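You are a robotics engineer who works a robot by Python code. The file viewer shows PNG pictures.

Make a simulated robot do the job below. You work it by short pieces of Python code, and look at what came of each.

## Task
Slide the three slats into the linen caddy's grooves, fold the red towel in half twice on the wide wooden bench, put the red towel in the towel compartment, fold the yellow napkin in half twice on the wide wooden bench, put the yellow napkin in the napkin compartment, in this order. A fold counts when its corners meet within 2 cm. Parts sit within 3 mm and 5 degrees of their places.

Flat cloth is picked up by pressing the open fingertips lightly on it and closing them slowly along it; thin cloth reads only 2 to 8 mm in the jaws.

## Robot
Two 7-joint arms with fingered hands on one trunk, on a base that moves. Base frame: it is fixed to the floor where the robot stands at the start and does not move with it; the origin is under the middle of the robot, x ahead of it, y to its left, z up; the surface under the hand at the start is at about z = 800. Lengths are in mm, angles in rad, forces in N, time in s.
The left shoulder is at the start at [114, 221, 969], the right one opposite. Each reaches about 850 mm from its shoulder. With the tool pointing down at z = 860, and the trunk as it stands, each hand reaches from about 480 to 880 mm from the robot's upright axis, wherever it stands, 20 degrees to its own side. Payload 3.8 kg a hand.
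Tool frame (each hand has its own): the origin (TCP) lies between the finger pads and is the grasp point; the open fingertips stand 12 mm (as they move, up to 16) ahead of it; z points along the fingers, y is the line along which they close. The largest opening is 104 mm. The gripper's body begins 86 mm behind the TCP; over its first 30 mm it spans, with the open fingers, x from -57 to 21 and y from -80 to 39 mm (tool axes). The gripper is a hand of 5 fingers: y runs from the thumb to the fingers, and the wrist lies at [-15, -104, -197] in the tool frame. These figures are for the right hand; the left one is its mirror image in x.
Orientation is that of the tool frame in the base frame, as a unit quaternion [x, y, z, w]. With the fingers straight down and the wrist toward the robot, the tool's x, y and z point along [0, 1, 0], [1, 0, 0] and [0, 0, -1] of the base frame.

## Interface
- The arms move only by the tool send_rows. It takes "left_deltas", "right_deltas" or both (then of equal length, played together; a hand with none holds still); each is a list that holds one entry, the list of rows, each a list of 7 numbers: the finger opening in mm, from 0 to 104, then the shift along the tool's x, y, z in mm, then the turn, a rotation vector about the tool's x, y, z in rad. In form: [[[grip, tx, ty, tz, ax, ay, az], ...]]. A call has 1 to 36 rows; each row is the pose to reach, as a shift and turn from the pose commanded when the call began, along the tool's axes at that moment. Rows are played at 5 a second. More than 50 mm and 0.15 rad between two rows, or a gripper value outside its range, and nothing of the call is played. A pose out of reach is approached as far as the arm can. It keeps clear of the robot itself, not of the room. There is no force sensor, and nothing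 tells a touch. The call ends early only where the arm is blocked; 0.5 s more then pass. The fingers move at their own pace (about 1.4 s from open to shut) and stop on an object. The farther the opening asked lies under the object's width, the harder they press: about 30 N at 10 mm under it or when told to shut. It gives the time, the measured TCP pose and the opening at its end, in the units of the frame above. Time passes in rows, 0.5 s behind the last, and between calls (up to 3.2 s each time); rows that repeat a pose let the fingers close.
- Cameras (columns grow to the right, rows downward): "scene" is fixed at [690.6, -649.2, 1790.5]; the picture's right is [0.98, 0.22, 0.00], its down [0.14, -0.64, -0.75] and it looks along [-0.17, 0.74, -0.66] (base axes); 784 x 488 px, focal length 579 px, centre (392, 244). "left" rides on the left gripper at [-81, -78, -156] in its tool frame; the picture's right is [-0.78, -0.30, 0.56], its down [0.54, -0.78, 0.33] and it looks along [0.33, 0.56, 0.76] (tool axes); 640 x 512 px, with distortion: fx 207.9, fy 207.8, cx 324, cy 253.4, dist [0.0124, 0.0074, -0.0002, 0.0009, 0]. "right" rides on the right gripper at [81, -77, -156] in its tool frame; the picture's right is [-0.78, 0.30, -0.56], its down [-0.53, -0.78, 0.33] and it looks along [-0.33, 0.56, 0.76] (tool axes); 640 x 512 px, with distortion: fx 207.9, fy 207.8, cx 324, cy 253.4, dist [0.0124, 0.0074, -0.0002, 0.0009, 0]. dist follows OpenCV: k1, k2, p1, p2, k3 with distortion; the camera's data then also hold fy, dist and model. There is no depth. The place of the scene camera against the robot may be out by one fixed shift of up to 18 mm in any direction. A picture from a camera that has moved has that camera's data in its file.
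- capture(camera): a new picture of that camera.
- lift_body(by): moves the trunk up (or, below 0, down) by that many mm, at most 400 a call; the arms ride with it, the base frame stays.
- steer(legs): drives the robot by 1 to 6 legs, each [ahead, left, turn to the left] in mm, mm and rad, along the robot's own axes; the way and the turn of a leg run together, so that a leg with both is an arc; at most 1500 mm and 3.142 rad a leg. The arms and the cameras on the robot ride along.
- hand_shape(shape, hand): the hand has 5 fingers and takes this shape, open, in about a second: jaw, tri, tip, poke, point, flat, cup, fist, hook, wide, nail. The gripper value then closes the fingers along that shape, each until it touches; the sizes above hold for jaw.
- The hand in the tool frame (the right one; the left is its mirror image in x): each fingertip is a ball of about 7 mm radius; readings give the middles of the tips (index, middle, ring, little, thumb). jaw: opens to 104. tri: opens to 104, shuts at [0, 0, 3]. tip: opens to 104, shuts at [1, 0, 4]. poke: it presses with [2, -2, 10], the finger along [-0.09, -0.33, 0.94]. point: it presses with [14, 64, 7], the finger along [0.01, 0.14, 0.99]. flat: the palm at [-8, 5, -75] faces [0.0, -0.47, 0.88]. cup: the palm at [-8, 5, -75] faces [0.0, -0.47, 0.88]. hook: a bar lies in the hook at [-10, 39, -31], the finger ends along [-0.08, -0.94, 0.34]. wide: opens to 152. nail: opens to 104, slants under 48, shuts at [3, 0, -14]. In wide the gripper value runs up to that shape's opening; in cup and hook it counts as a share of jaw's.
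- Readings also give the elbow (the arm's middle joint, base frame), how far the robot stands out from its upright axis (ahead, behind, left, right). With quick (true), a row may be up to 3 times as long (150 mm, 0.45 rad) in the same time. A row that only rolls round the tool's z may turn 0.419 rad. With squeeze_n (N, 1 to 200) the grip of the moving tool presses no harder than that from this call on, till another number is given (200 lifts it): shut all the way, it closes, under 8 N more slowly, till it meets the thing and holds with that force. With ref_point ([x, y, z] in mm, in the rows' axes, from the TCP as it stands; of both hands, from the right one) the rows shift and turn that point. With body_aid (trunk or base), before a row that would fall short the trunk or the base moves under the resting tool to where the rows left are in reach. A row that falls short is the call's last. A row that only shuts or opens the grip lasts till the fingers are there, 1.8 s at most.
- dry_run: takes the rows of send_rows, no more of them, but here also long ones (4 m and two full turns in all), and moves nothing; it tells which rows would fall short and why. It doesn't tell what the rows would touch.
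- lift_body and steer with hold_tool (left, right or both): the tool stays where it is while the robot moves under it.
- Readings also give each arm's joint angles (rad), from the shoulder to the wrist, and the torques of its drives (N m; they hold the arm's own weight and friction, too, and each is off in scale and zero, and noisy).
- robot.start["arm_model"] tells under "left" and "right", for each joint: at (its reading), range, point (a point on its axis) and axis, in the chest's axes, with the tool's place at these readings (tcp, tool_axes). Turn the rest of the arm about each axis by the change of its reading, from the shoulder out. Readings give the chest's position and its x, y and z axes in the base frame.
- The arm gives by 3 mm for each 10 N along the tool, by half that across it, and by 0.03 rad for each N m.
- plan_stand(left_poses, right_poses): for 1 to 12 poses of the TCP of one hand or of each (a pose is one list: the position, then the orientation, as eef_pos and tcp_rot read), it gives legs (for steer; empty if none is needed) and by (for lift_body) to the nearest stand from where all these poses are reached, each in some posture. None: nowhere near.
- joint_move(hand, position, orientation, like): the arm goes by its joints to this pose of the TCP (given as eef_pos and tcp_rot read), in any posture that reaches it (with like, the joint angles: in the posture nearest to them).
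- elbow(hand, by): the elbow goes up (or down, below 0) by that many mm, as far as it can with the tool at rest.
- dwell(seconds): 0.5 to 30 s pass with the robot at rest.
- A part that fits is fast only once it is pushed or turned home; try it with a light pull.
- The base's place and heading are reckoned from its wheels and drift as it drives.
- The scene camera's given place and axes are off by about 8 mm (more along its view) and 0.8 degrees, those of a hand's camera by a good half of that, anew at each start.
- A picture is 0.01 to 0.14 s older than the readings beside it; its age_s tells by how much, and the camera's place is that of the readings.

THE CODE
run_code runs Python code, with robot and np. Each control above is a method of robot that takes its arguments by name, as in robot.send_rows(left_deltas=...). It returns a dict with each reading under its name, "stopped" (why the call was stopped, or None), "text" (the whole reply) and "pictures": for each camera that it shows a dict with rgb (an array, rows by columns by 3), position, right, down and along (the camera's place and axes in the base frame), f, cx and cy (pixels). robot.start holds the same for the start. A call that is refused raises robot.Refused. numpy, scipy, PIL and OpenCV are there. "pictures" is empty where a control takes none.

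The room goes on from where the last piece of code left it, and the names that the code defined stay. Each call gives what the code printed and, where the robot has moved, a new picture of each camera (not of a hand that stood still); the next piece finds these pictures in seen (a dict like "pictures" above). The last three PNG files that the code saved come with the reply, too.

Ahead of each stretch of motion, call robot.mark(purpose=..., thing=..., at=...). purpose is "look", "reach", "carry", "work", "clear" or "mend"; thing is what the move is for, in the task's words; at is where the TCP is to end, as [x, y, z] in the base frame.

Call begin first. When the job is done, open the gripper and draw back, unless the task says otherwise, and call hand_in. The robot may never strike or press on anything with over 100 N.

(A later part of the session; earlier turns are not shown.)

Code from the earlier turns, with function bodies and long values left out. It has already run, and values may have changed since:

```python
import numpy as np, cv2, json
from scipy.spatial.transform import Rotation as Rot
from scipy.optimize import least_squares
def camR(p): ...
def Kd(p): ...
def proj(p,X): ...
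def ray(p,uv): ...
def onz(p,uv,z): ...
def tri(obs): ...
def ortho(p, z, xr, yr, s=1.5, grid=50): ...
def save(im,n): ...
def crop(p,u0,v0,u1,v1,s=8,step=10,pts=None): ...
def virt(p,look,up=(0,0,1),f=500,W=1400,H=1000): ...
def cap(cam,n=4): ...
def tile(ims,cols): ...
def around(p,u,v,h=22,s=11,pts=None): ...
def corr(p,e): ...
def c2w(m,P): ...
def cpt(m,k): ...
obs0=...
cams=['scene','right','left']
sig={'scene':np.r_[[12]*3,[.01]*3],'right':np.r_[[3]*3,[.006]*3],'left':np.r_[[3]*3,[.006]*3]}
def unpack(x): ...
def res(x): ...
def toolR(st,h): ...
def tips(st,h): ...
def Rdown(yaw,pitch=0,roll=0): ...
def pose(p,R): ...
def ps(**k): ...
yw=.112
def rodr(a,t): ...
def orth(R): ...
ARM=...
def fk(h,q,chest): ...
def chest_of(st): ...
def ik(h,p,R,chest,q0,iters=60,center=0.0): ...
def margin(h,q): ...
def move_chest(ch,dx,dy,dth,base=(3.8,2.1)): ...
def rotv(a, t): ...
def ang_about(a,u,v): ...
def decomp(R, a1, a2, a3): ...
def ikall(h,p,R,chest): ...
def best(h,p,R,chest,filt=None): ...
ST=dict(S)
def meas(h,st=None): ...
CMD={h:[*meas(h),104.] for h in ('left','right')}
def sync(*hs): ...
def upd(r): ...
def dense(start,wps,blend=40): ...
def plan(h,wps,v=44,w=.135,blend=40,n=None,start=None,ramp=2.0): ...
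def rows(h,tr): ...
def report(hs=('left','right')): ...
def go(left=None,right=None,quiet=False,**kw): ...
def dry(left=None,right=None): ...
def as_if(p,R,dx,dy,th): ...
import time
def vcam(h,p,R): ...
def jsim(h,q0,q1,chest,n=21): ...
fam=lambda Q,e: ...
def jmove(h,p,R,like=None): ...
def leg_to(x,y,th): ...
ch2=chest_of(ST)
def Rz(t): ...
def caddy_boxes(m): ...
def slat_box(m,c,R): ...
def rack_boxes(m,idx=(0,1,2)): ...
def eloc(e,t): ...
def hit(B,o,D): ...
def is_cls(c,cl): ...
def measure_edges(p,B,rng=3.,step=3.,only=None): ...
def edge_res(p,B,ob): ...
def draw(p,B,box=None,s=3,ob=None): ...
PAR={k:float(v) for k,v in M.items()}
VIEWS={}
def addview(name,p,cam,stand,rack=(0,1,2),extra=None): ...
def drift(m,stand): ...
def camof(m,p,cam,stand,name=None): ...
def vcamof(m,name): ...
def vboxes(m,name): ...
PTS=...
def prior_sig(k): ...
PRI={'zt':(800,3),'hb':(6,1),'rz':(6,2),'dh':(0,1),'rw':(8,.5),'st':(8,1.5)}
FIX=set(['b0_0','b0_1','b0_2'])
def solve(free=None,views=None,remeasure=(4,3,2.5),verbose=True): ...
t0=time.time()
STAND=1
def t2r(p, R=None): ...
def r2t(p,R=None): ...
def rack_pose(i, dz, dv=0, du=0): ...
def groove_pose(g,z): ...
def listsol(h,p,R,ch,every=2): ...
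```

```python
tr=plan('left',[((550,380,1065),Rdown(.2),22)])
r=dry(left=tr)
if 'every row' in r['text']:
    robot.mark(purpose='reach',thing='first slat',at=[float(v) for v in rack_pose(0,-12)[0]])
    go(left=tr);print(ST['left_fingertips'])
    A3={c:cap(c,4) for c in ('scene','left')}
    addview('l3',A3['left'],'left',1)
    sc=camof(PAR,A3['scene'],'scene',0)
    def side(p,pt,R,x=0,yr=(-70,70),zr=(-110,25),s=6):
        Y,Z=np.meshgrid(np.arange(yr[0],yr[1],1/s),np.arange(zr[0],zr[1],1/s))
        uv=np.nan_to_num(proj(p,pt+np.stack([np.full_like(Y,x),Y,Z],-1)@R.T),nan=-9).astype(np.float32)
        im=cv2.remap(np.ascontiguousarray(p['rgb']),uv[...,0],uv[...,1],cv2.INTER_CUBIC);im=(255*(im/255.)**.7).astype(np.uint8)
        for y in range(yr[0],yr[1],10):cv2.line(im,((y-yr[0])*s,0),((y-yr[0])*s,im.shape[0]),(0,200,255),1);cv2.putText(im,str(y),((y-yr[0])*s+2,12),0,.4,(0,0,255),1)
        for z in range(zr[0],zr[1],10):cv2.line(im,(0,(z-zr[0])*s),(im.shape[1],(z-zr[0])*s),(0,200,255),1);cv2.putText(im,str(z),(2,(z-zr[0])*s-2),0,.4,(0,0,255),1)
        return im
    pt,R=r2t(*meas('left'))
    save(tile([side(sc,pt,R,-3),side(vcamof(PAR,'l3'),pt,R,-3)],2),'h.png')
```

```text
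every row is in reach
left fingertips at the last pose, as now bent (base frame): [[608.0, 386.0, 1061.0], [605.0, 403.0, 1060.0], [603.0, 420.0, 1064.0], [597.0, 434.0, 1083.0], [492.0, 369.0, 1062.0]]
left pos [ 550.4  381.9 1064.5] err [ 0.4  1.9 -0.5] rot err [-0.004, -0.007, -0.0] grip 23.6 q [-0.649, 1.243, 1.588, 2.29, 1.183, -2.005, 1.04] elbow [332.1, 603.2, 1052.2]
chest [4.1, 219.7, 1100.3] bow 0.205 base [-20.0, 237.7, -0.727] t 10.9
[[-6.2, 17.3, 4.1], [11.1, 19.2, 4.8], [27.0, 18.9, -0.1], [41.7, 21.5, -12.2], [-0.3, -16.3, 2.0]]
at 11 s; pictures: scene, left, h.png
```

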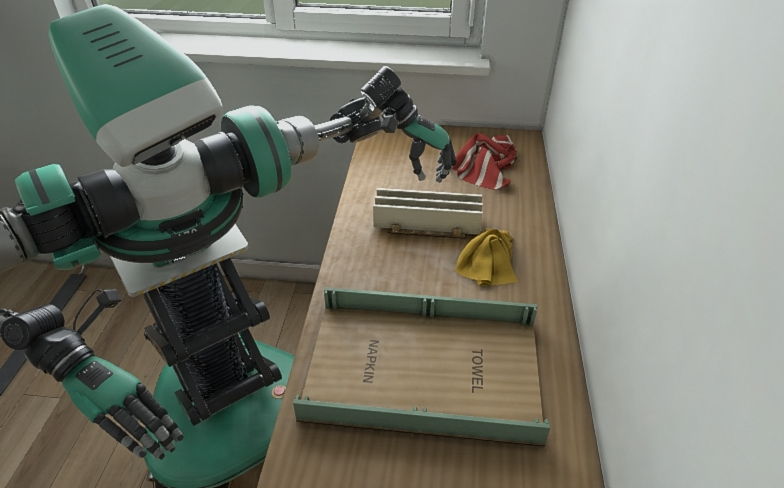

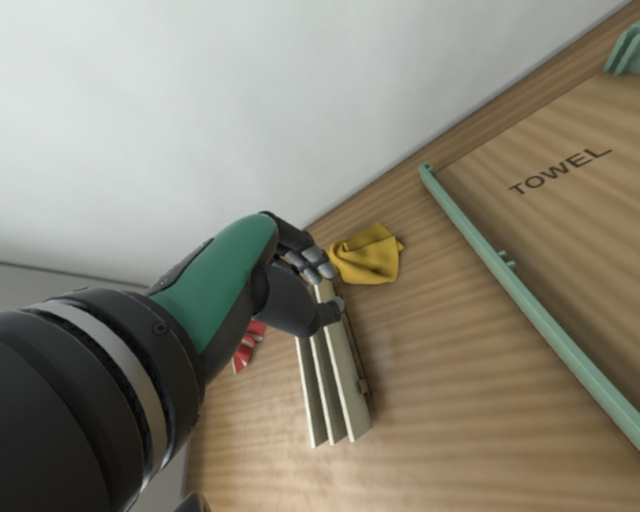

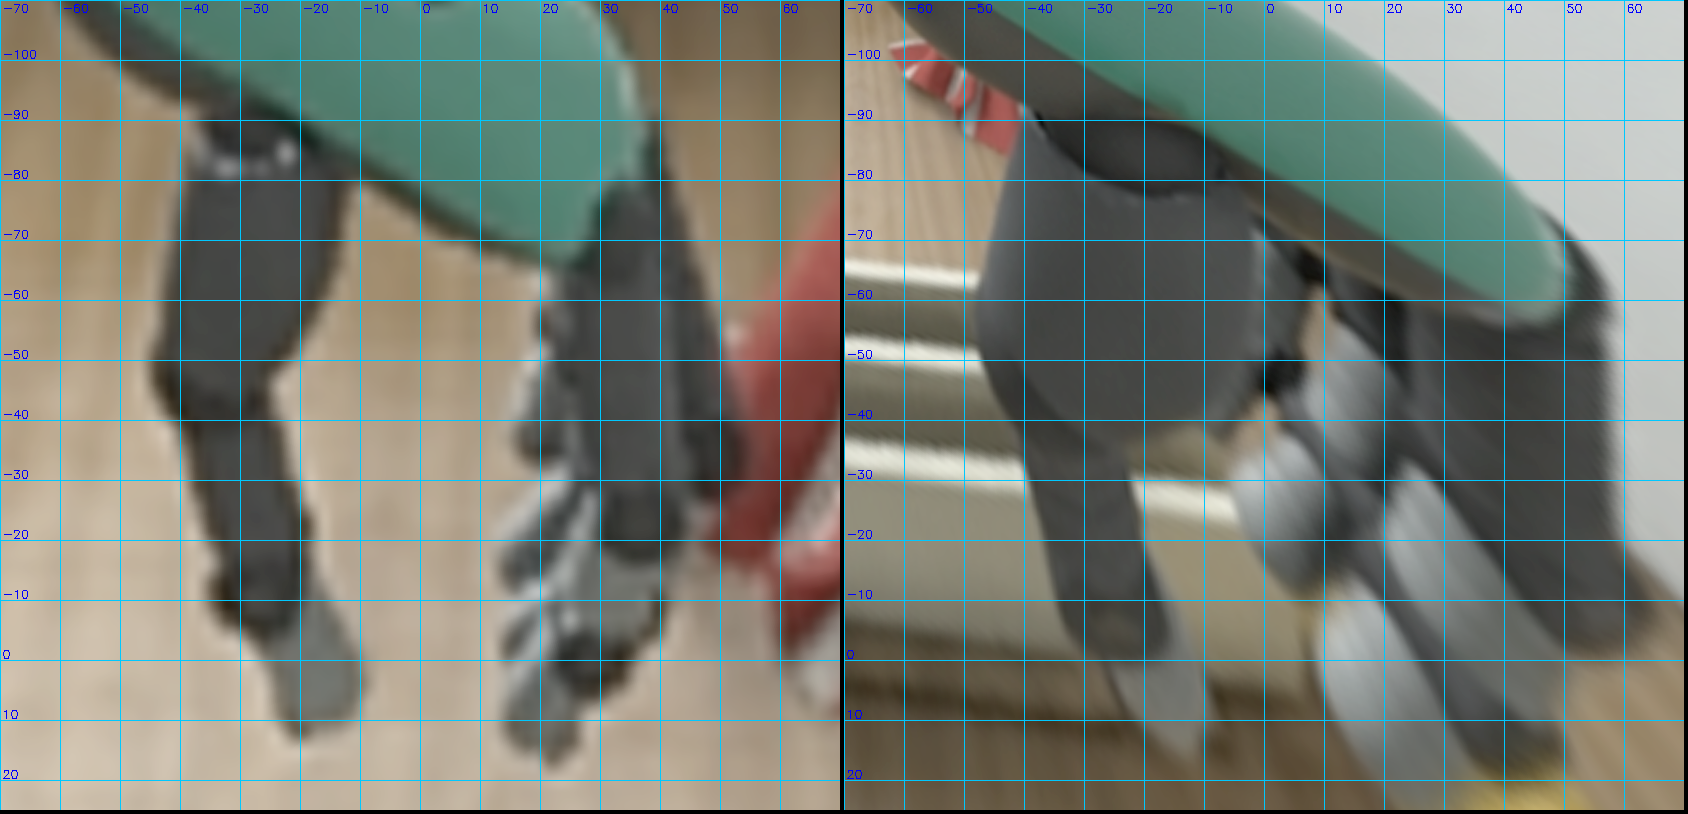

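```python
def vres(m,n):
    m['gm']=0;q=vcamof(m,n);ob=VIEWS[n]['ob'];r=[np.zeros(0)]
    if ob is not None and len(ob): r.append(edge_res(q,vboxes(m,n),ob)/.35)
    for k,uv in PTS.get(n,[]): r.append((proj(q,k(m) if callable(k) else cpt(m,k))-uv)/.4)
    return np.nan_to_num(np.concatenate(r))
def solve(free=None,views=None,remeasure=(4,2.5),verbose=True,meas_views=None,iters=5):
    views=views or list(VIEWS)
    ks=[k for k in (free or PAR) if k not in FIX and not k.startswith('v_s') and k!='gm' and (not k.startswith('v_') or k[2:-1] in views)]
    ix={k:i for i,k in enumerate(ks)}
    for rng in remeasure:
        if rng:
            for n in (meas_views or views): VIEWS[n]['ob']=measure_edges(vcamof(PAR,n),vboxes(PAR,n),rng=rng,only=VIEWS[n].get('only'))
        for it in range(iters):
            H=np.zeros((len(ks),len(ks)));b=np.zeros(len(ks))
            for n in views:
                v=VIEWS[n];r=vres(PAR,n);ne=0 if v['ob'] is None else len(v['ob'])
                w=np.ones(len(r));w[:ne]=.36/(1+r[:ne]**2/(1 if it>1 else 9))
                kk=[k for k in ks if not((k.startswith('v_') and k[2:-1]!=n) or any(k.startswith(c) and c!=v['cam'] for c in cams) or (k[0]=='b' and k[1].isdigit() and not k.startswith('b%d_'%v['stand'])) or (k.startswith('h_') and not v['extra']))]
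                J=np.zeros((len(r),len(kk)))
                for j,k in enumerate(kk):
                    m=dict(PAR);m[k]+=1e-5;J[:,j]=(vres(m,n)-r)/1e-5
                ii=[ix[k] for k in kk];H[np.ix_(ii,ii)]+=J.T@(J*w[:,None]);b[ii]+=J.T@(r*w)
            for k in ks:
                mu,s=PRI[k] if k in PRI else ((0,prior_sig(k)) if prior_sig(k) else (PAR[k],20))
                H[ix[k],ix[k]]+=1/s**2;b[ix[k]]+=(PAR[k]-mu)/s**2
            dx=-np.linalg.solve(H,b)
            for k in ks:PAR[k]+=float(dx[ix[k]])
    sd=dict(zip(ks,np.sqrt(np.diag(np.linalg.inv(H)))))
    if verbose:
        print({k:(round(PAR[k],4 if abs(PAR[k])<.2 else 2),round(float(sd[k]),4 if sd[k]<.05 else 1)) for k in ks if not k.startswith('v_') and k[:2] not in('su','sv')})
        for n in views:
            ob=VIEWS[n]['ob'];r=edge_res(vcamof(PAR,n),vboxes(PAR,n),ob) if ob is not None and len(ob) else np.zeros(1);print(n,len(r),round(float(np.median(abs(r))),2),np.round([PAR['v_%s%d'%(n,i)]*(1 if i<3 else 1000) for i in range(6)],1))
    return sd
t0=time.time();sd=solve(meas_views=['l3']);print(time.time()-t0)
def nearest(h,p,R,like,ch=None):
    Q,el=ikall(h,p,R,ch or chest_of(ST));i=np.linalg.norm(Q-like,axis=1).argmin();return Q[i],el[i]
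p,R=rack_pose(2,35)
q1,e1=nearest('left',p,R,[1.03,2.26,-1.23,2.11,1.37,-1.58,2.39]);print(p,q1,e1)
print(jsim('left',np.array(ST['left_joint angles']),q1,chest_of(ST),9))
```

```text
{'cx': (599.94, 1.1), 'cy': (74.56, 1.3), 'yaw': (0.114, 0.0024), 'zt': (800.95, 1.6), 'L': (231.12, 0.5), 'Wi': (139.88, 0.3), 't': (9.77, 0.1), 'H': (57.63, 0.6), 'g': (217.78, 0.5), 'a': (8.69, 0.1), 'd': (8.29, 0.1), 'dh': (-0.3, 0.3), 'hb': (7.06, 0.6), 'rw': (7.46, 0.3), 'sl': (277.29, 0.9), 'st': (7.54, 0.5), 'sh': (68.61, 1.0), 'rx': (523.88, 1.3), 'ry': (538.53, 1.4), 'rz': (7.35, 1.0), 'ryaw': (0.1177, 0.0028), 'rp': (35.97, 0.4), 'scene0': (3.65, 3.4), 'scene1': (12.22, 2.1), 'scene2': (9.64, 3.1), 'scene3': (-0.0039, 0.0013), 'scene4': (0.0014, 0.0025), 'scene5': (-0.003, 0.0018), 'right0': (2.75, 1.6), 'right1': (2.62, 1.2), 'right2': (4.66, 1.4), 'right3': (-0.0001, 0.0018), 'right4': (0.0047, 0.0016), 'right5': (-0.0044, 0.002), 'left0': (-0.56, 1.3), 'left1': (2.79, 1.2), 'left2': (-5.32, 1.4), 'left3': (-0.0012, 0.0017), 'left4': (-0.0022, 0.0015), 'left5': (0.0023, 0.0019), 'b1_0': (-1.49, 0.8), 'b1_1': (1.88, 0.9), 'b1_2': (-0.006, 0.0012)}
s0 214 0.16 [0. 0. 0. 0. 0. 0.]
r0 212 0.07 [-0.1 -0.1  0.3  0.3 -0.  -0.5]
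l0 206 0.15 [-0.2  0.2  0.2  1.5 -1.1  0.6]
r1 238 0.09 [ 0.4  0.2 -0.2 -0.1  1.1 -0.2]
l1 286 0.19 [ 0.6  0.1  0.6 -1.9 -0.3  0.5]
rb 152 0.13 [-0.3 -0.1 -0.1  0.4 -0.9  0.4]
l2 370 0.12 [-0.5 -0.  -0.9 -0.2  0.4 -0.9]
r2 54 0.24 [ 0.   0.   0.1 -0.6  0.2  0.1]
l3 174 0.13 [ 0.1 -0.2 -0.1  0.5  0.8 -0.1]
10.537195205688477
[519.13 575.57 911.91] [ 1.01  2.32 -1.14  2.12  1.44 -1.62  2.35] [ 243.97  612.76 1225.32]
(array([[ 549.23,  382.69, 1063.08],
       [ 552.2 ,  315.58, 1039.3 ],
       [ 548.65,  271.86, 1016.7 ],
       [ 548.5 ,  258.  ,  993.76],
       [ 556.3 ,  276.1 ,  973.13],
       [ 568.49,  324.75,  958.13],
       [ 574.43,  398.77,  948.22],
       [ 561.06,  487.87,  936.63],
       [ 519.12,  575.56,  912.01]]), np.float64(142.66674832572653))
at 11 s; pictures: none, as the robot has not moved
```

```python
r=dry(left=plan('left',[(*rack_pose(2,35),16),(*rack_pose(2,-11),16)]))
r=dry(left=plan('left',[((560,480,930),Rdown(.3),18),(*rack_pose(2,35),16),(*rack_pose(2,-11),16)]))
for like in ([1.03,2.26,-1.23,2.11,1.37,-1.58,2.39],[.7,2.36,-1.1,2.11,1.52,-1.36,2.42],[1.4,2.2,-1.42,2.11,1.22,-1.78,2.33]):
    p,R=rack_pose(2,50);q1,e1=nearest('left',p,R,like);P,d=jsim('left',np.array(ST['left_joint angles']),q1,chest_of(ST),9);print(q1,d,P[:,2].round())
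```

```text
left hand would fall short: row 7, 8, 9, 10, 11, 12, 13, 14 (row 7: joint 1, 6 at its end (1 is at the shoulder); short by 21.0 mm and 0.14 rad; another posture of the arm reaches the last pose; with body_aid the robot looks for a place from which the rows are in reach)
left fingertips at the last pose, as now bent (base frame): [[523.0, 593.0, 861.0], [506.0, 592.0, 861.0], [490.0, 591.0, 865.0], [475.0, 591.0, 877.0], [521.0, 560.0, 863.0]]
left hand would fall short: row 14, 15, 16, 17 (row 14: joint 1, 6 at its end (1 is at the shoulder); short by 9.0 mm and 0.14 rad; another posture of the arm reaches the last pose; with body_aid the robot looks for a place from which the rows are in reach)
left fingertips at the last pose, as now bent (base frame): [[523.0, 593.0, 861.0], [506.0, 592.0, 861.0], [490.0, 591.0, 865.0], [475.0, 591.0, 877.0], [521.0, 560.0, 863.0]]
[ 1.01  2.34 -1.1   2.12  1.47 -1.64  2.33] 140.13933648522212 [1063. 1041. 1020.  999.  980.  967.  959.  950.  927.]
[ 0.72  2.46 -1.02  2.12  1.62 -1.43  2.33] 169.51477994528793 [1063. 1036. 1006.  975.  948.  929.  924.  926.  927.]
[ 1.46  2.22 -1.31  2.12  1.26 -1.92  2.27] 106.83378640486013 [1063. 1047. 1037. 1029. 1023. 1018. 1007.  980.  927.]
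at 11 s; pictures: scene
```

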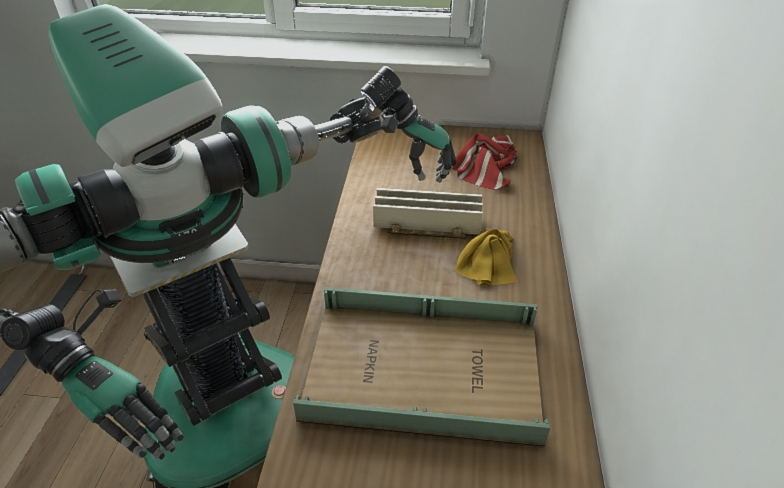

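```python
p,R=rack_pose(2,35);q1,e1=nearest('left',p,R,[1.25,2.22,-1.3,2.11,1.3,-1.72,2.35]);print(q1)
robot.mark(purpose='reach',thing='first slat',at=[float(v) for v in rack_pose(2,-11)[0]])
r=jmove('left',p,R,q1)
A4={c:cap(c,4) for c in ('left',)}
addview('l4',A4['left'],'left',1)
sd=solve(meas_views=['l4'],remeasure=(5,3,2.5))
save(draw(vcamof(PAR,'l4'),vboxes(PAR,'l4'),(60,100,640,512),3,VIEWS['l4']['ob']),'l.png')
p,R=r2t(*meas('left'));b=rack_boxes(PAR,(2,))[0];print('TCP in slat frame',b[1].T@(p-b[0]),Rot.from_matrix(R@Rdown(PAR['ryaw']+np.pi/2).T).as_rotvec().round(4).tolist())
```

```text
[ 1.23  2.26 -1.24  2.12  1.34 -1.76  2.33]
left pos [518.1 575.8 912.7] err [-1.   0.2  0.8] rot err [-0.002, -0.0, 0.002] grip 22.9 q [1.185, 2.283, -1.21, 2.122, 1.368, -1.728, 2.327] elbow [238.7, 624.2, 1194.6]
chest [4.5, 219.3, 1098.9] bow 0.209 base [-20.1, 237.7, -0.727] t 15.8
{'cx': (599.97, 1.0), 'cy': (75.35, 1.1), 'yaw': (0.1127, 0.0023), 'zt': (801.01, 1.5), 'L': (231.22, 0.4), 'Wi': (139.95, 0.2), 't': (9.79, 0.1), 'H': (57.65, 0.6), 'g': (217.87, 0.4), 'a': (8.69, 0.1), 'd': (8.27, 0.1), 'dh': (-0.32, 0.3), 'hb': (7.06, 0.6), 'rw': (7.45, 0.3), 'sl': (277.62, 0.8), 'st': (8.14, 0.1), 'sh': (67.66, 0.4), 'rx': (524.97, 1.0), 'ry': (540.07, 0.8), 'rz': (7.44, 0.9), 'ryaw': (0.1159, 0.0026), 'rp': (36.05, 0.4), 'scene0': (2.92, 3.3), 'scene1': (11.45, 2.0), 'scene2': (9.72, 2.9), 'scene3': (-0.004, 0.0013), 'scene4': (0.0024, 0.0024), 'scene5': (-0.0022, 0.0017), 'right0': (1.95, 1.4), 'right1': (1.95, 1.0), 'right2': (4.08, 1.4), 'right3': (-0.0009, 0.0017), 'right4': (0.0054, 0.0015), 'right5': (-0.0036, 0.0019), 'left0': (-1.77, 1.0), 'left1': (3.14, 0.8), 'left2': (-5.07, 1.4), 'left3': (-0.0001, 0.0016), 'left4': (-0.0022, 0.0014), 'left5': (0.0031, 0.0017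), 'b1_0': (-2.34, 0.7), 'b1_1': (1.67, 0.8), 'b1_2': (-0.0054, 0.0012)}
s0 214 0.16 [0. 0. 0. 0. 0. 0.]
r0 212 0.07 [-0.1 -0.1  0.3  0.4 -0.1 -0.4]
l0 206 0.16 [-0.1  0.3  0.2  1.2 -0.9  0.9]
r1 238 0.1 [ 0.3  0.1 -0.2 -0.1  1.  -0.2]
l1 286 0.19 [ 0.6  0.1  0.6 -2.1 -0.3  0.9]
rb 152 0.14 [-0.2 -0.  -0.1  0.5 -0.8  0.2]
l2 370 0.12 [-0.6  0.1 -0.9 -0.4  0.7 -0.1]
r2 54 0.23 [-0.   0.1  0.  -0.8  0.2  0.2]
l3 174 0.14 [ 0.2 -0.5 -0.1  1.1  1.1 -0.5]
l4 336 0.08 [-0.2  0.1  0.   0.2 -0.7 -0.9]
TCP in slat frame [-3.2  -0.93 70.42] [-0.002, -0.0001, 0.0048]
at 16 s; pictures: scene, left, l.png
```

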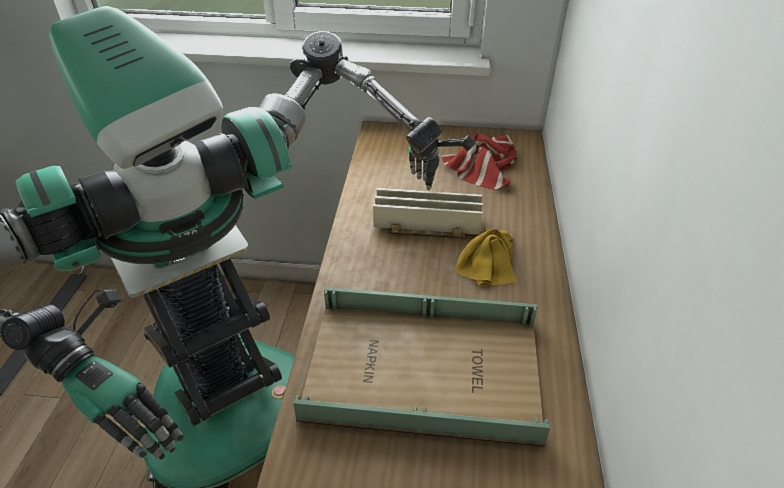

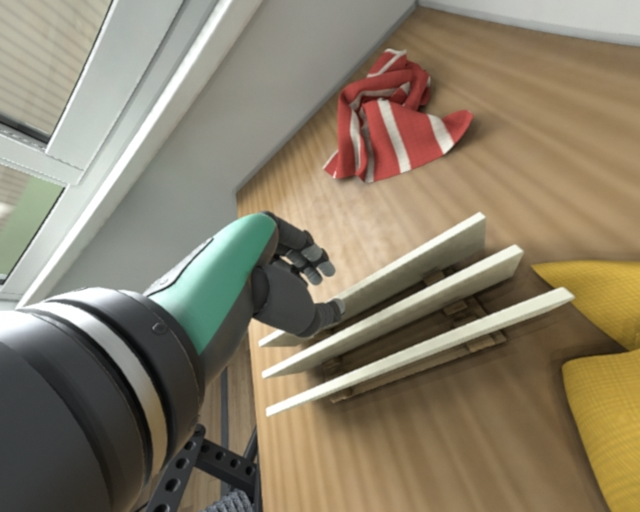

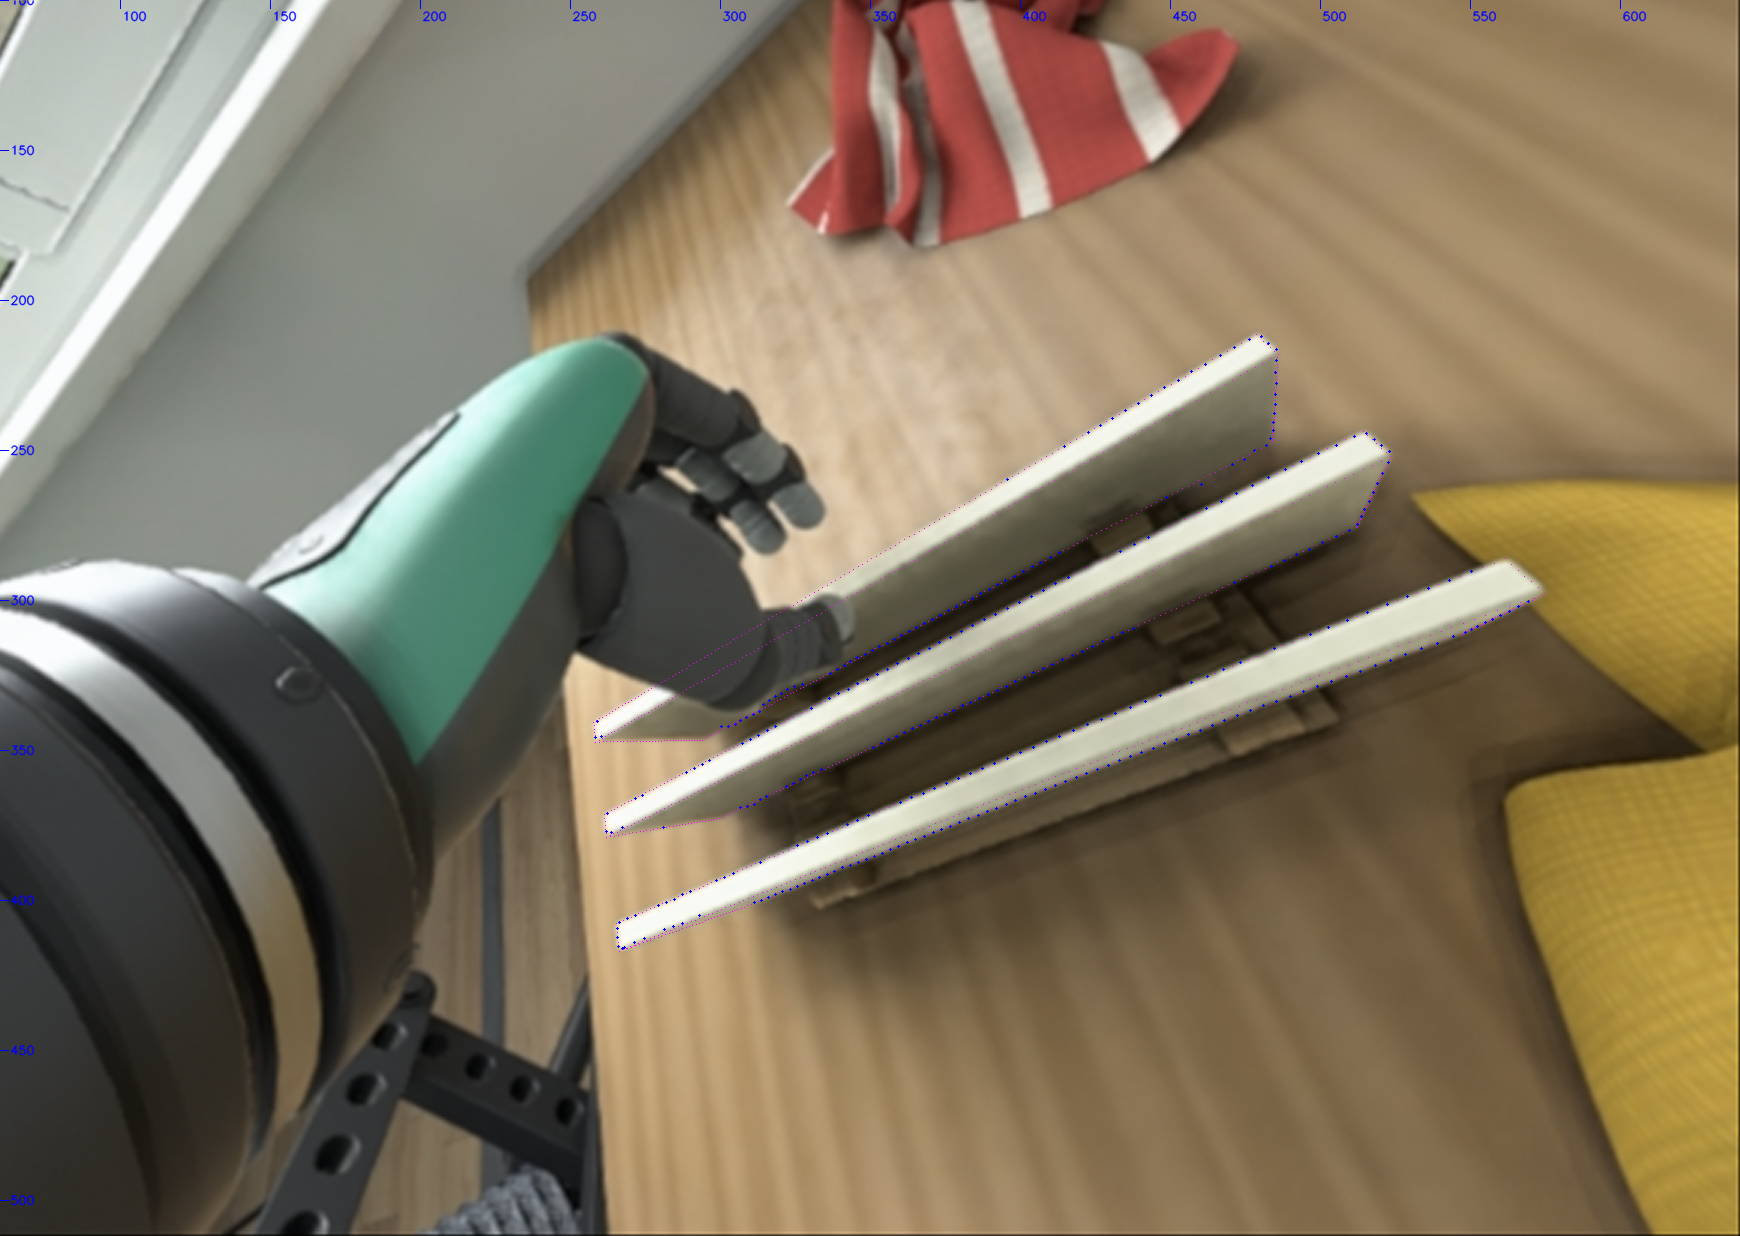

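```python
p,R=rack_pose(2,-11,0,2)
go(left=plan('left',[(*rack_pose(2,15,0,2),18),(p,R,18)],v=14),quiet=True)
g1=robot.capture(camera='left')['pictures']['left'];report(['left']);print(ST['left_fingertips'])
go(left=[(p,R,0)]);print(ST['left_fingertips'])
g2=cap('left',3)
save(tile([crop(g1,230,190,430,380,4,20),crop(g2,230,190,430,380,4,20)],2),'g.png')
```

```text
left pos [521.7 576.8 865.7] err [-1.4 -0.6  0.6] rot err [0.0, 0.0, 0.003] grip 16.9 q [1.171, 2.22, -1.326, 2.107, 1.3, -1.639, 2.393] elbow [254.4, 626.0, 1182.4]
chest [4.4, 219.4, 1099.2] bow 0.208 base [-20.1, 237.7, -0.727] t 17.5
[[-5.9, 16.2, 3.3], [11.9, 15.8, 3.8], [27.0, 16.6, -0.1], [42.3, 19.1, -12.4], [-0.2, -17.7, 2.8]]
left pos [522.3 575.3 864.6] err [-0.8 -2.1 -0.5] rot err [-0.002, 0.002, 0.001] grip 2.6 q [1.171, 2.218, -1.326, 2.107, 1.3, -1.637, 2.393] elbow [253.4, 624.9, 1184.9]
chest [4.5, 219.4, 1099.2] bow 0.208 base [-20.1, 237.7, -0.727] t 18.6
[[-7.1, 7.9, 4.2], [10.6, 7.7, 4.1], [27.9, 7.9, 0.6], [42.9, 7.5, -12.5], [-0.2, -9.5, 3.0]]
at 19 s; pictures: scene, left, g.png
```

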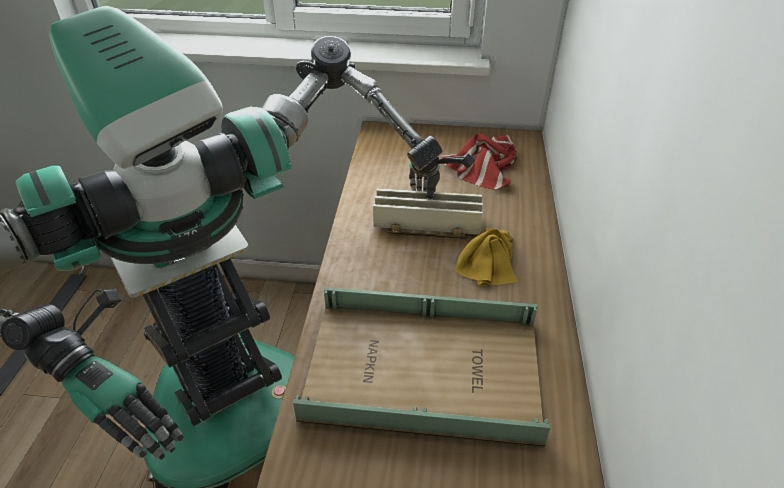

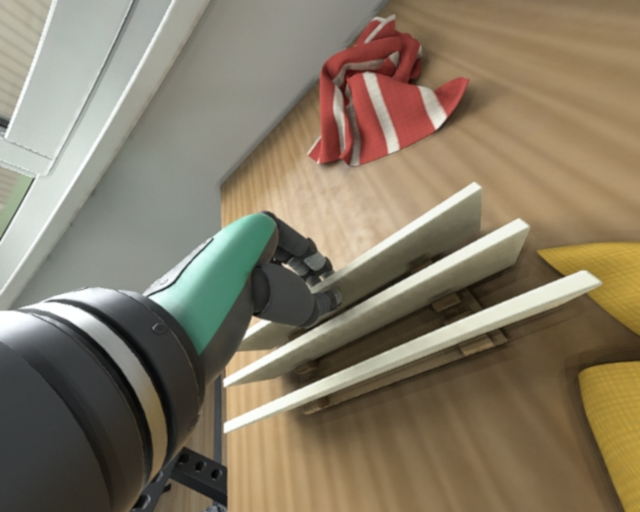

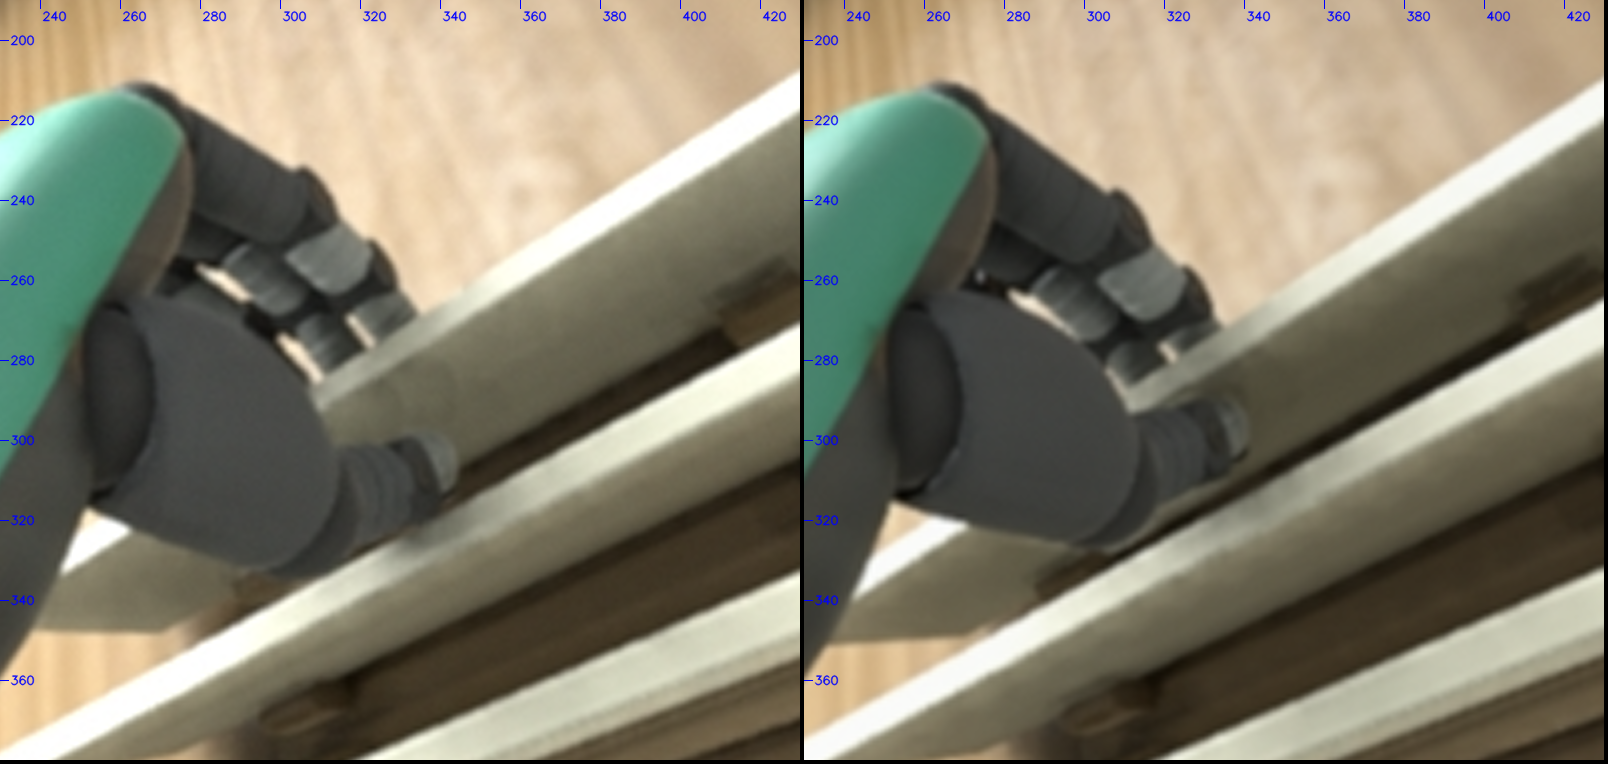

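```python
p,R=CMD['left'][:2]
up=(p+[0,0,95],R,0)
r=dry(left=plan('left',[up]))
r=dry(left=plan('left',[(*up,15),(*groove_pose(1,960),0),(*groove_pose(1,928),0),(*groove_pose(1,865),0)]))
q0,_=nearest('left',up[0],R,np.array(ST['left_joint angles']))
for like in ([1.79,.73,-1.57,.84,1.03,-1.22,1.05],[1.5,.66,-.92,.84,.58,-1.37,.9],[2.0,.7,-2.0,.84,1.3,-1.1,1.1]):
    q1,e1=nearest('left',*groove_pose(1,945),like);P,d=jsim('left',q0,q1,chest_of(ST),9);print(q0,q1,d);print(P.T.round())
    print([np.round(np.arccos(-fk('left',q0+(q1-q0)*t,chest_of(ST))[1][2,2]),2) for t in np.linspace(0,1,9)])
```

```text
every row is in reach
left fingertips at the last pose, as now bent (base frame): [[529.0, 586.0, 956.0], [511.0, 584.0, 956.0], [494.0, 582.0, 959.0], [480.0, 579.0, 972.0], [524.0, 568.0, 957.0]]
every row is in reach
left fingertips at the last pose, as now bent (base frame): [[828.0, 97.0, 861.0], [826.0, 115.0, 861.0], [824.0, 132.0, 864.0], [821.0, 146.0, 877.0], [811.0, 102.0, 862.0]]
[ 1.19  2.3  -1.08  2.09  1.42 -1.83  2.24] [ 1.85  0.71 -1.54  0.81  1.02 -1.3   0.99] 108.03793334036695
[[523. 580. 633. 681. 724. 760. 788. 808. 820.]
 [577. 544. 499. 445. 383. 315. 244. 172. 103.]
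 [960. 928. 900. 880. 868. 868. 880. 905. 945.]]
code32:9: RuntimeWarning: invalid value encountered in arccos
  print([np.round(np.arccos(-fk('left',q0+(q1-q0)*t,chest_of(ST))[1][2,2]),2) for t in np.linspace(0,1,9)])
[np.float64(0.0), np.float64(0.13), np.float64(0.23), np.float64(0.29), np.float64(0.31), np.float64(0.3), np.float64(0.24), np.float64(0.14), np.float64(nan)]
[ 1.19  2.3  -1.08  2.09  1.42 -1.83  2.24] [ 1.59  0.64 -0.9   0.81  0.56 -1.43  0.85] 103.47621164182448
[[523. 595. 660. 716. 762. 797. 818. 826. 820.]
 [577. 544. 500. 448. 388. 323. 252. 178. 103.]
 [960. 952. 946. 943. 941. 940. 941. 943. 945.]]
[np.float64(0.0), np.float64(0.08), np.float64(0.13), np.float64(0.17), np.float64(0.18), np.float64(0.17), np.float64(0.14), np.float64(0.08), np.float64(nan)]
[ 1.19  2.3  -1.08  2.09  1.42 -1.83  2.24] [ 2.04  0.69 -1.97  0.81  1.33 -1.18  1.05] 134.70925161253714
[[523. 570. 614. 655. 693. 728. 762. 793. 820.]
 [577. 539. 488. 427. 362. 295. 228. 164. 103.]
 [960. 910. 869. 838. 821. 821. 839. 880. 945.]]
[np.float64(0.0), np.float64(0.19), np.float64(0.33), np.float64(0.42), np.float64(0.45), np.float64(0.42), np.float64(0.33), np.float64(0.19), np.float64(nan)]
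at 19 s; pictures: scene
```

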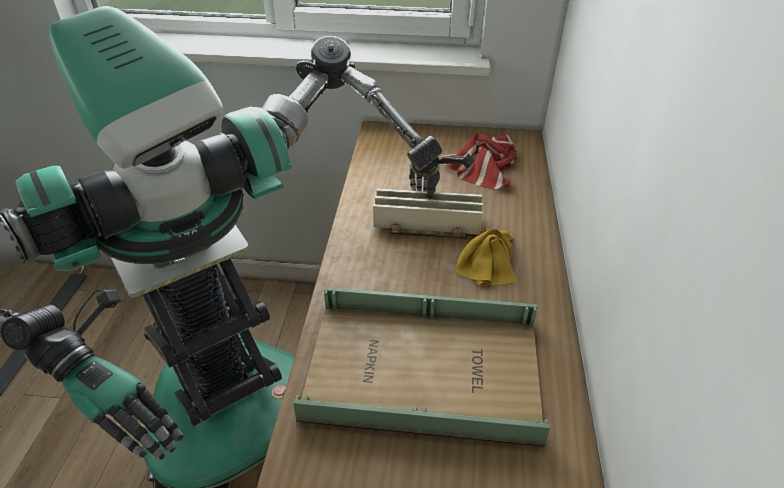

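```python
robot.mark(purpose='carry',thing='first slat',at=[float(v) for v in groove_pose(1,865)[0]])
p,R=CMD['left'][:2]
go(left=plan('left',[(p+[0,0,30],R,0)],v=12,ramp=1)+plan('left',[(p+[0,0,100],R,0,15),(*groove_pose(1,962),0,20),(*groove_pose(1,940),0)],start=(p+[0,0,30],R,0),v=40,w=.12,ramp=1.5))
print(ST['left_fingertips'])
A5={c:cap(c,4) for c in ('scene','left')}
save(crop(A5['left'],160,100,640,512,3,20),'l.png');save(crop(A5['scene'],440,230,620,470,5,20),'s.png')
```

```text
left pos [820.1 101.7 940.8] err [ 0.6 -1.   0.8] rot err [-0.001, 0.001, 0.005] grip 1.6 q [-0.946, 2.553, 0.709, 0.815, 1.691, -1.025, 1.068] elbow [457.6, 304.5, 1173.3]
chest [3.7, 218.9, 1100.6] bow 0.207 base [-20.1, 237.7, -0.727] t 24.3
[[-5.7, 10.2, 4.0], [10.4, 8.5, 4.0], [27.4, 5.8, 0.6], [41.4, 4.2, -13.3], [-1.1, -7.2, 1.8]]
at 24 s; pictures: scene, left, l.png, s.png
```

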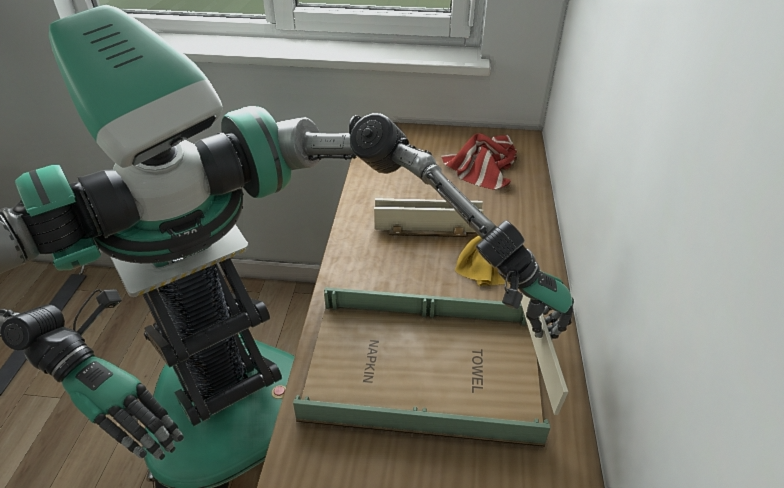

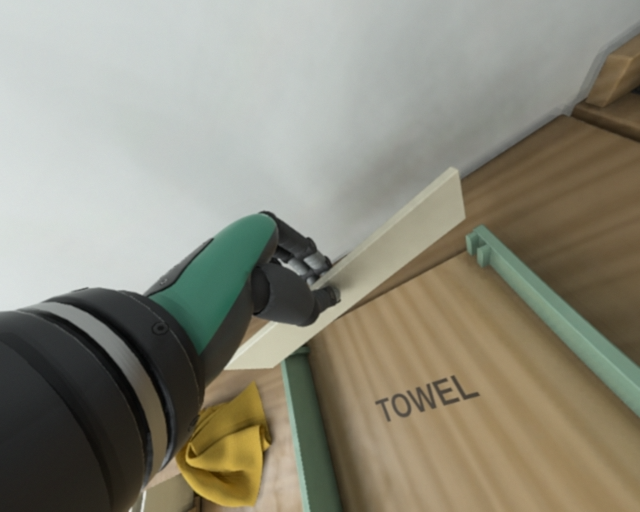

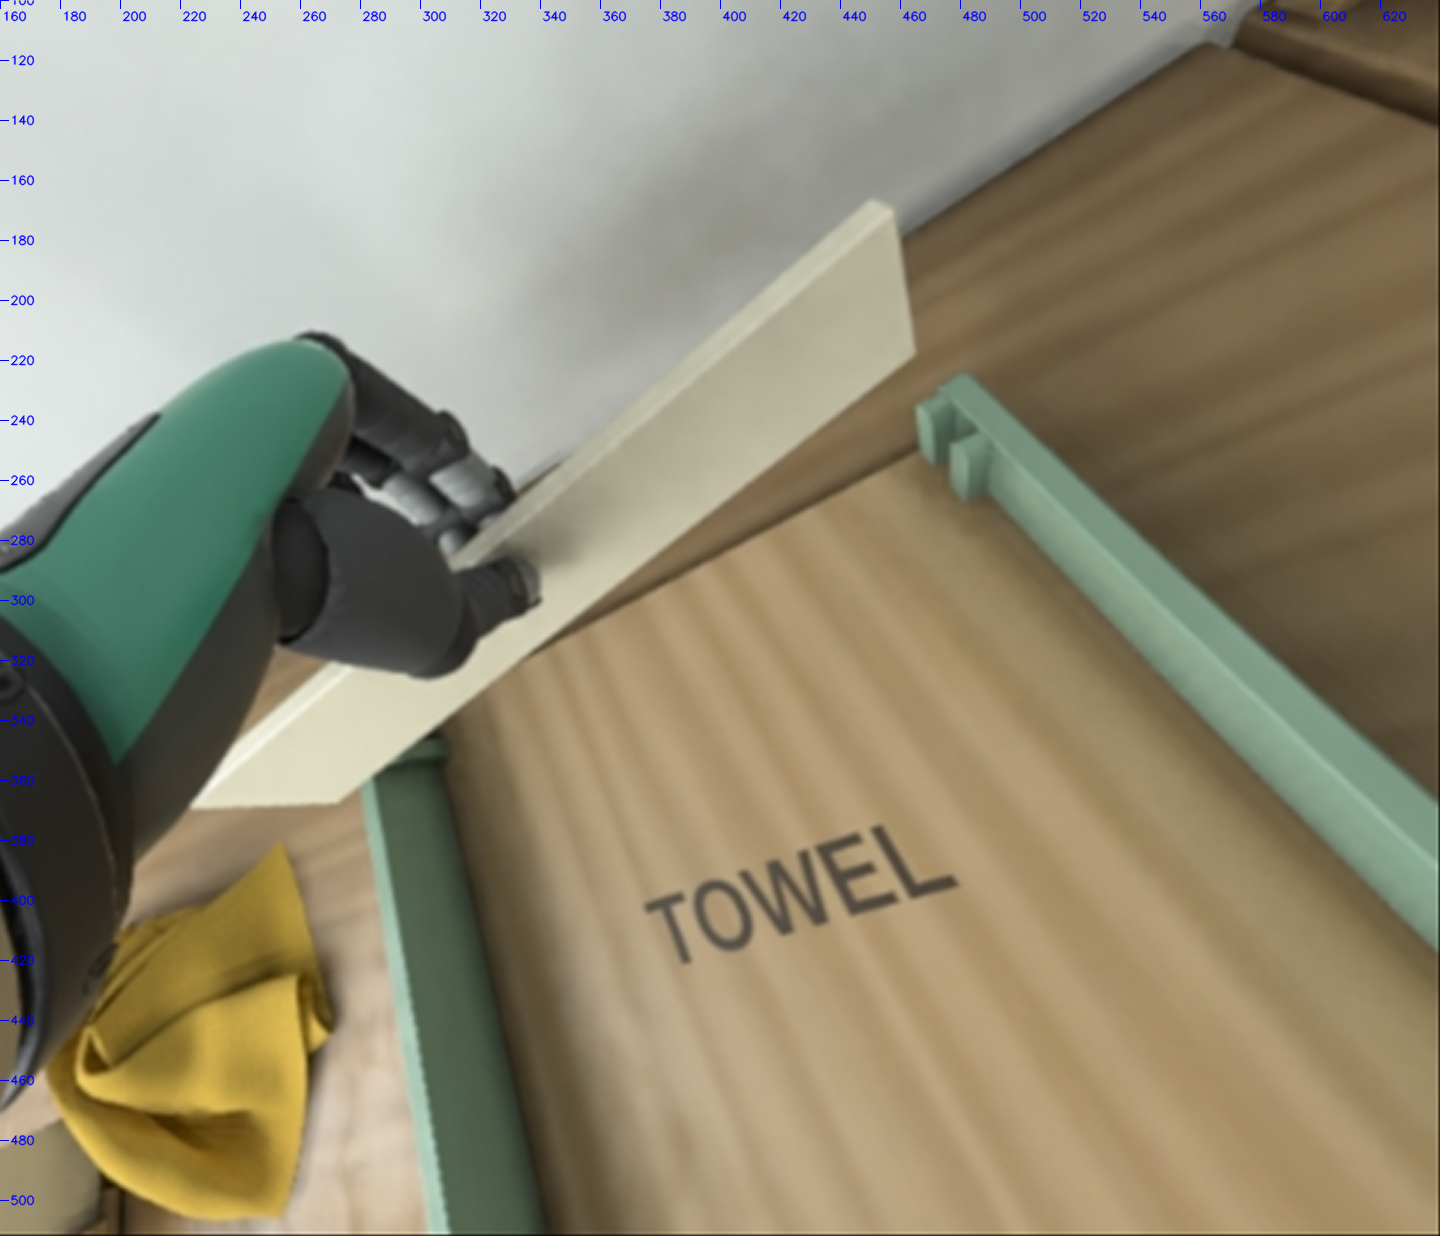

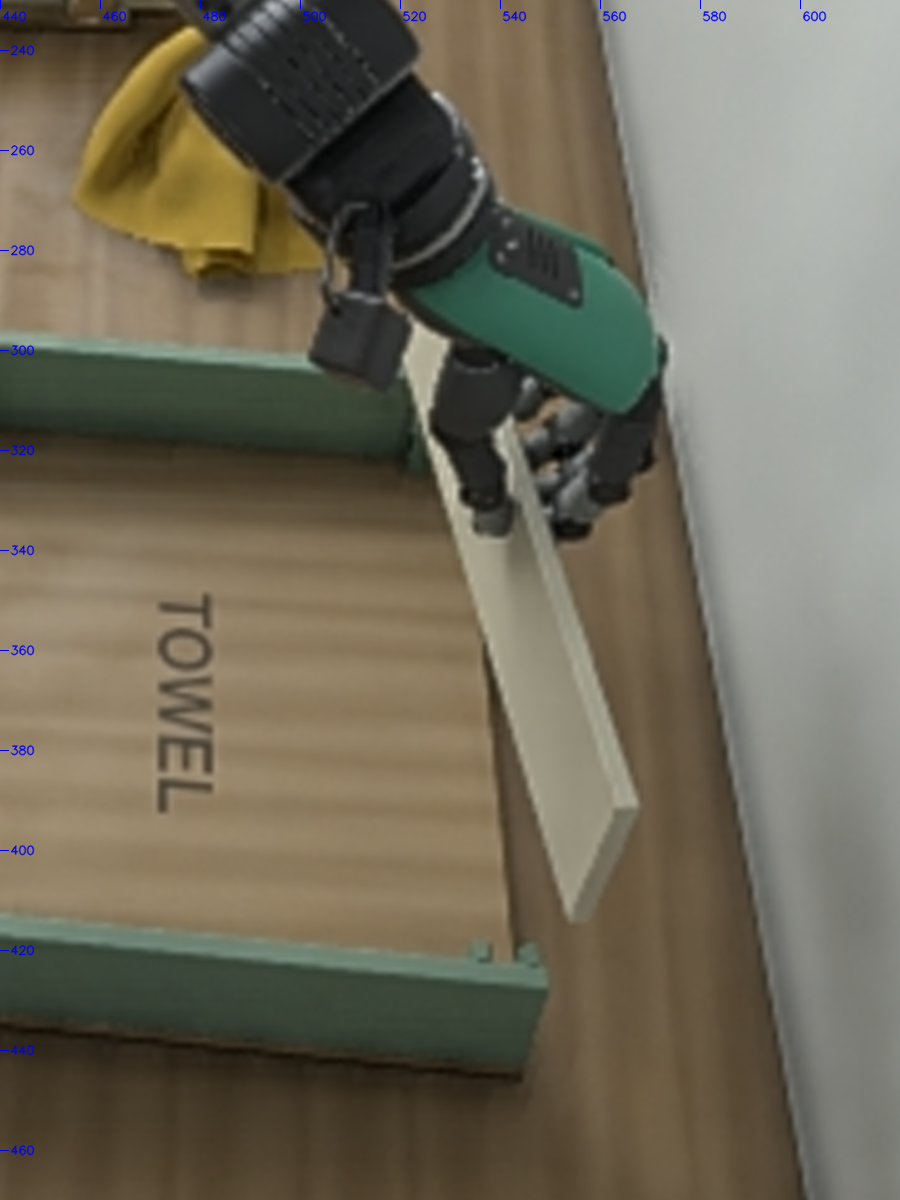

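```python
def held_box(m,tag):
    R=Rz(m['yaw'])@Rot.from_rotvec([m['h_%s%d'%(tag,i)] for i in (3,4,5)]).as_matrix()@Rz(np.pi/2)
    return slat_box(m,c2w(m,[m['h_%s%d'%(tag,i)] for i in range(3)]),R)
def hcorner(tag,a,b,c):  # a: +1 left end, b: +1 near (robot) face, c: +1 top
    def f(m): B=held_box(m,tag);return B[0]+B[1]@(B[2]*[a,b,c])
    return f
def add_held(tag,pics,init,rack,others=()):
    for i in range(6):PAR['h_%s%d'%(tag,i)]=float(init[i])
    ex=lambda m:[held_box(m,tag)]+[held_box(m,o) for o in others]
    addview('s'+tag,pics['scene'],'scene',0,rack,ex);addview('l'+tag,pics['left'],'left',STAND,rack,ex)
def show_held(tag,g):
    B=held_box(PAR,tag);Rc=Rz(PAR['yaw']);o=c2w(PAR,[g*PAR['g'],0,PAR['H']])
    for nm,a in (('left',1),('right',-1)): print(nm,'end bottom rel. groove mouth (u,v,z)',Rc.T@(B[0]+B[1]@(B[2]*[a,0,-1])-o)-[0,a*PAR['sl']/2,0])
    print('rot',np.round([PAR['h_%s%d'%(tag,i)] for i in (3,4,5)],4).tolist())
add_held('a',A5,[PAR['g'],0,116,0,0,.13],(0,1))
PTS['la']=[(hcorner('a',-1,-1,1),(451,166)),(hcorner('a',-1,1,1),(458,170)),(hcorner('a',-1,1,-1),(465.3,217.5)),(hcorner('a',1,1,-1),(273.3,367.2)),(hcorner('a',1,1,1),(223.5,369.3))]
PTS['sa']=[(hcorner('a',-1,1,1),(562.7,391.3)),(hcorner('a',-1,-1,1),(567.7,391.3)),(hcorner('a',-1,1,-1),(552.3,414)),(hcorner('a',-1,-1,-1),(557.3,414.3))]
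hk=lambda tag:['h_%s%d'%(tag,i) for i in range(6)]
sd=solve(free=hk('a'),views=['sa','la'],remeasure=(None,),verbose=False)
sd=solve(meas_views=['sa','la'],remeasure=(4,2.5))
show_held('a',1)
save(draw(vcamof(PAR,'la'),vboxes(PAR,'la'),(200,150,520,400),5,VIEWS['la']['ob']),'l.png')
save(draw(vcamof(PAR,'sa'),vboxes(PAR,'sa'),(490,280,590,450),7,VIEWS['sa']['ob']),'s.png')
```

```text
{'cx': (600.05, 0.9), 'cy': (75.03, 1.0), 'yaw': (0.1121, 0.0018), 'zt': (800.7, 1.5), 'L': (231.46, 0.3), 'Wi': (140.08, 0.2), 't': (9.78, 0.1), 'H': (57.79, 0.6), 'g': (218.09, 0.3), 'a': (8.69, 0.1), 'd': (8.26, 0.1), 'dh': (-0.31, 0.2), 'hb': (7.1, 0.6), 'rw': (7.44, 0.3), 'sl': (277.26, 0.7), 'st': (8.0, 0.1), 'sh': (68.34, 0.3), 'rx': (525.14, 1.0), 'ry': (540.21, 0.8), 'rz': (7.73, 0.8), 'ryaw': (0.1142, 0.0021), 'rp': (36.05, 0.4), 'scene0': (3.92, 2.7), 'scene1': (12.38, 1.8), 'scene2': (8.03, 2.4), 'scene3': (-0.0033, 0.0011), 'scene4': (0.0016, 0.002), 'scene5': (-0.0017, 0.0014), 'right0': (2.39, 1.3), 'right1': (2.21, 1.0), 'right2': (3.96, 1.2), 'right3': (-0.0011, 0.0014), 'right4': (0.0052, 0.0014), 'right5': (-0.003, 0.0016), 'left0': (-2.23, 0.9), 'left1': (2.8, 0.7), 'left2': (-5.44, 1.3), 'left3': (0.0001, 0.0012), 'left4': (-0.0022, 0.0011), 'left5': (0.0042, 0.0013), 'b1_0': (-2.34, 0.7), 'b1_1': (1.65, 0.8), 'b1_2': (-0.0058, 0.0011), 'h_a0': (218.51, 0.4), 'h_a1': (0.85, 0.3), 'h_a2': (117.51, 0.7), 'h_a3': (0.0062, 0.0026), 'h_a4': (0.0527, 0.0031), 'h_a5': (0.1612, 0.0018)}
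s0 214 0.15 [0. 0. 0. 0. 0. 0.]
r0 212 0.07 [-0.1 -0.2  0.4  0.4 -0.1 -0.3]
l0 206 0.16 [-0.1  0.4  0.3  1.  -0.7  0.8]
r1 238 0.09 [ 0.4  0.2 -0.2  0.2  0.9  0.1]
l1 286 0.19 [ 0.6  0.1  0.6 -2.2 -0.1  0.8]
rb 152 0.13 [-0.2  0.  -0.1  0.2 -0.7 -0. ]
l2 370 0.13 [-0.5  0.1 -0.8 -0.9  0.8 -0.6]
r2 54 0.22 [-0.   0.1  0.  -0.9  0.2  0.1]
l3 174 0.14 [ 0.3 -0.5 -0.   0.7  1.  -1. ]
l4 336 0.11 [-0.   0.2  0.3  0.8 -0.8 -1.2]
sa 246 0.14 [0. 0. 0. 0. 0. 0.]
la 167 0.13 [-0.4 -0.2 -0.4  0.7 -0.4  1.4]
left end bottom rel. groove mouth (u,v,z) [-23.61  -0.88  27.04]
right end bottom rel. groove mouth (u,v,z) [20.82  2.71 24.16]
rot [0.0062, 0.0527, 0.1612]
at 24 s; pictures: l.png, s.png
```

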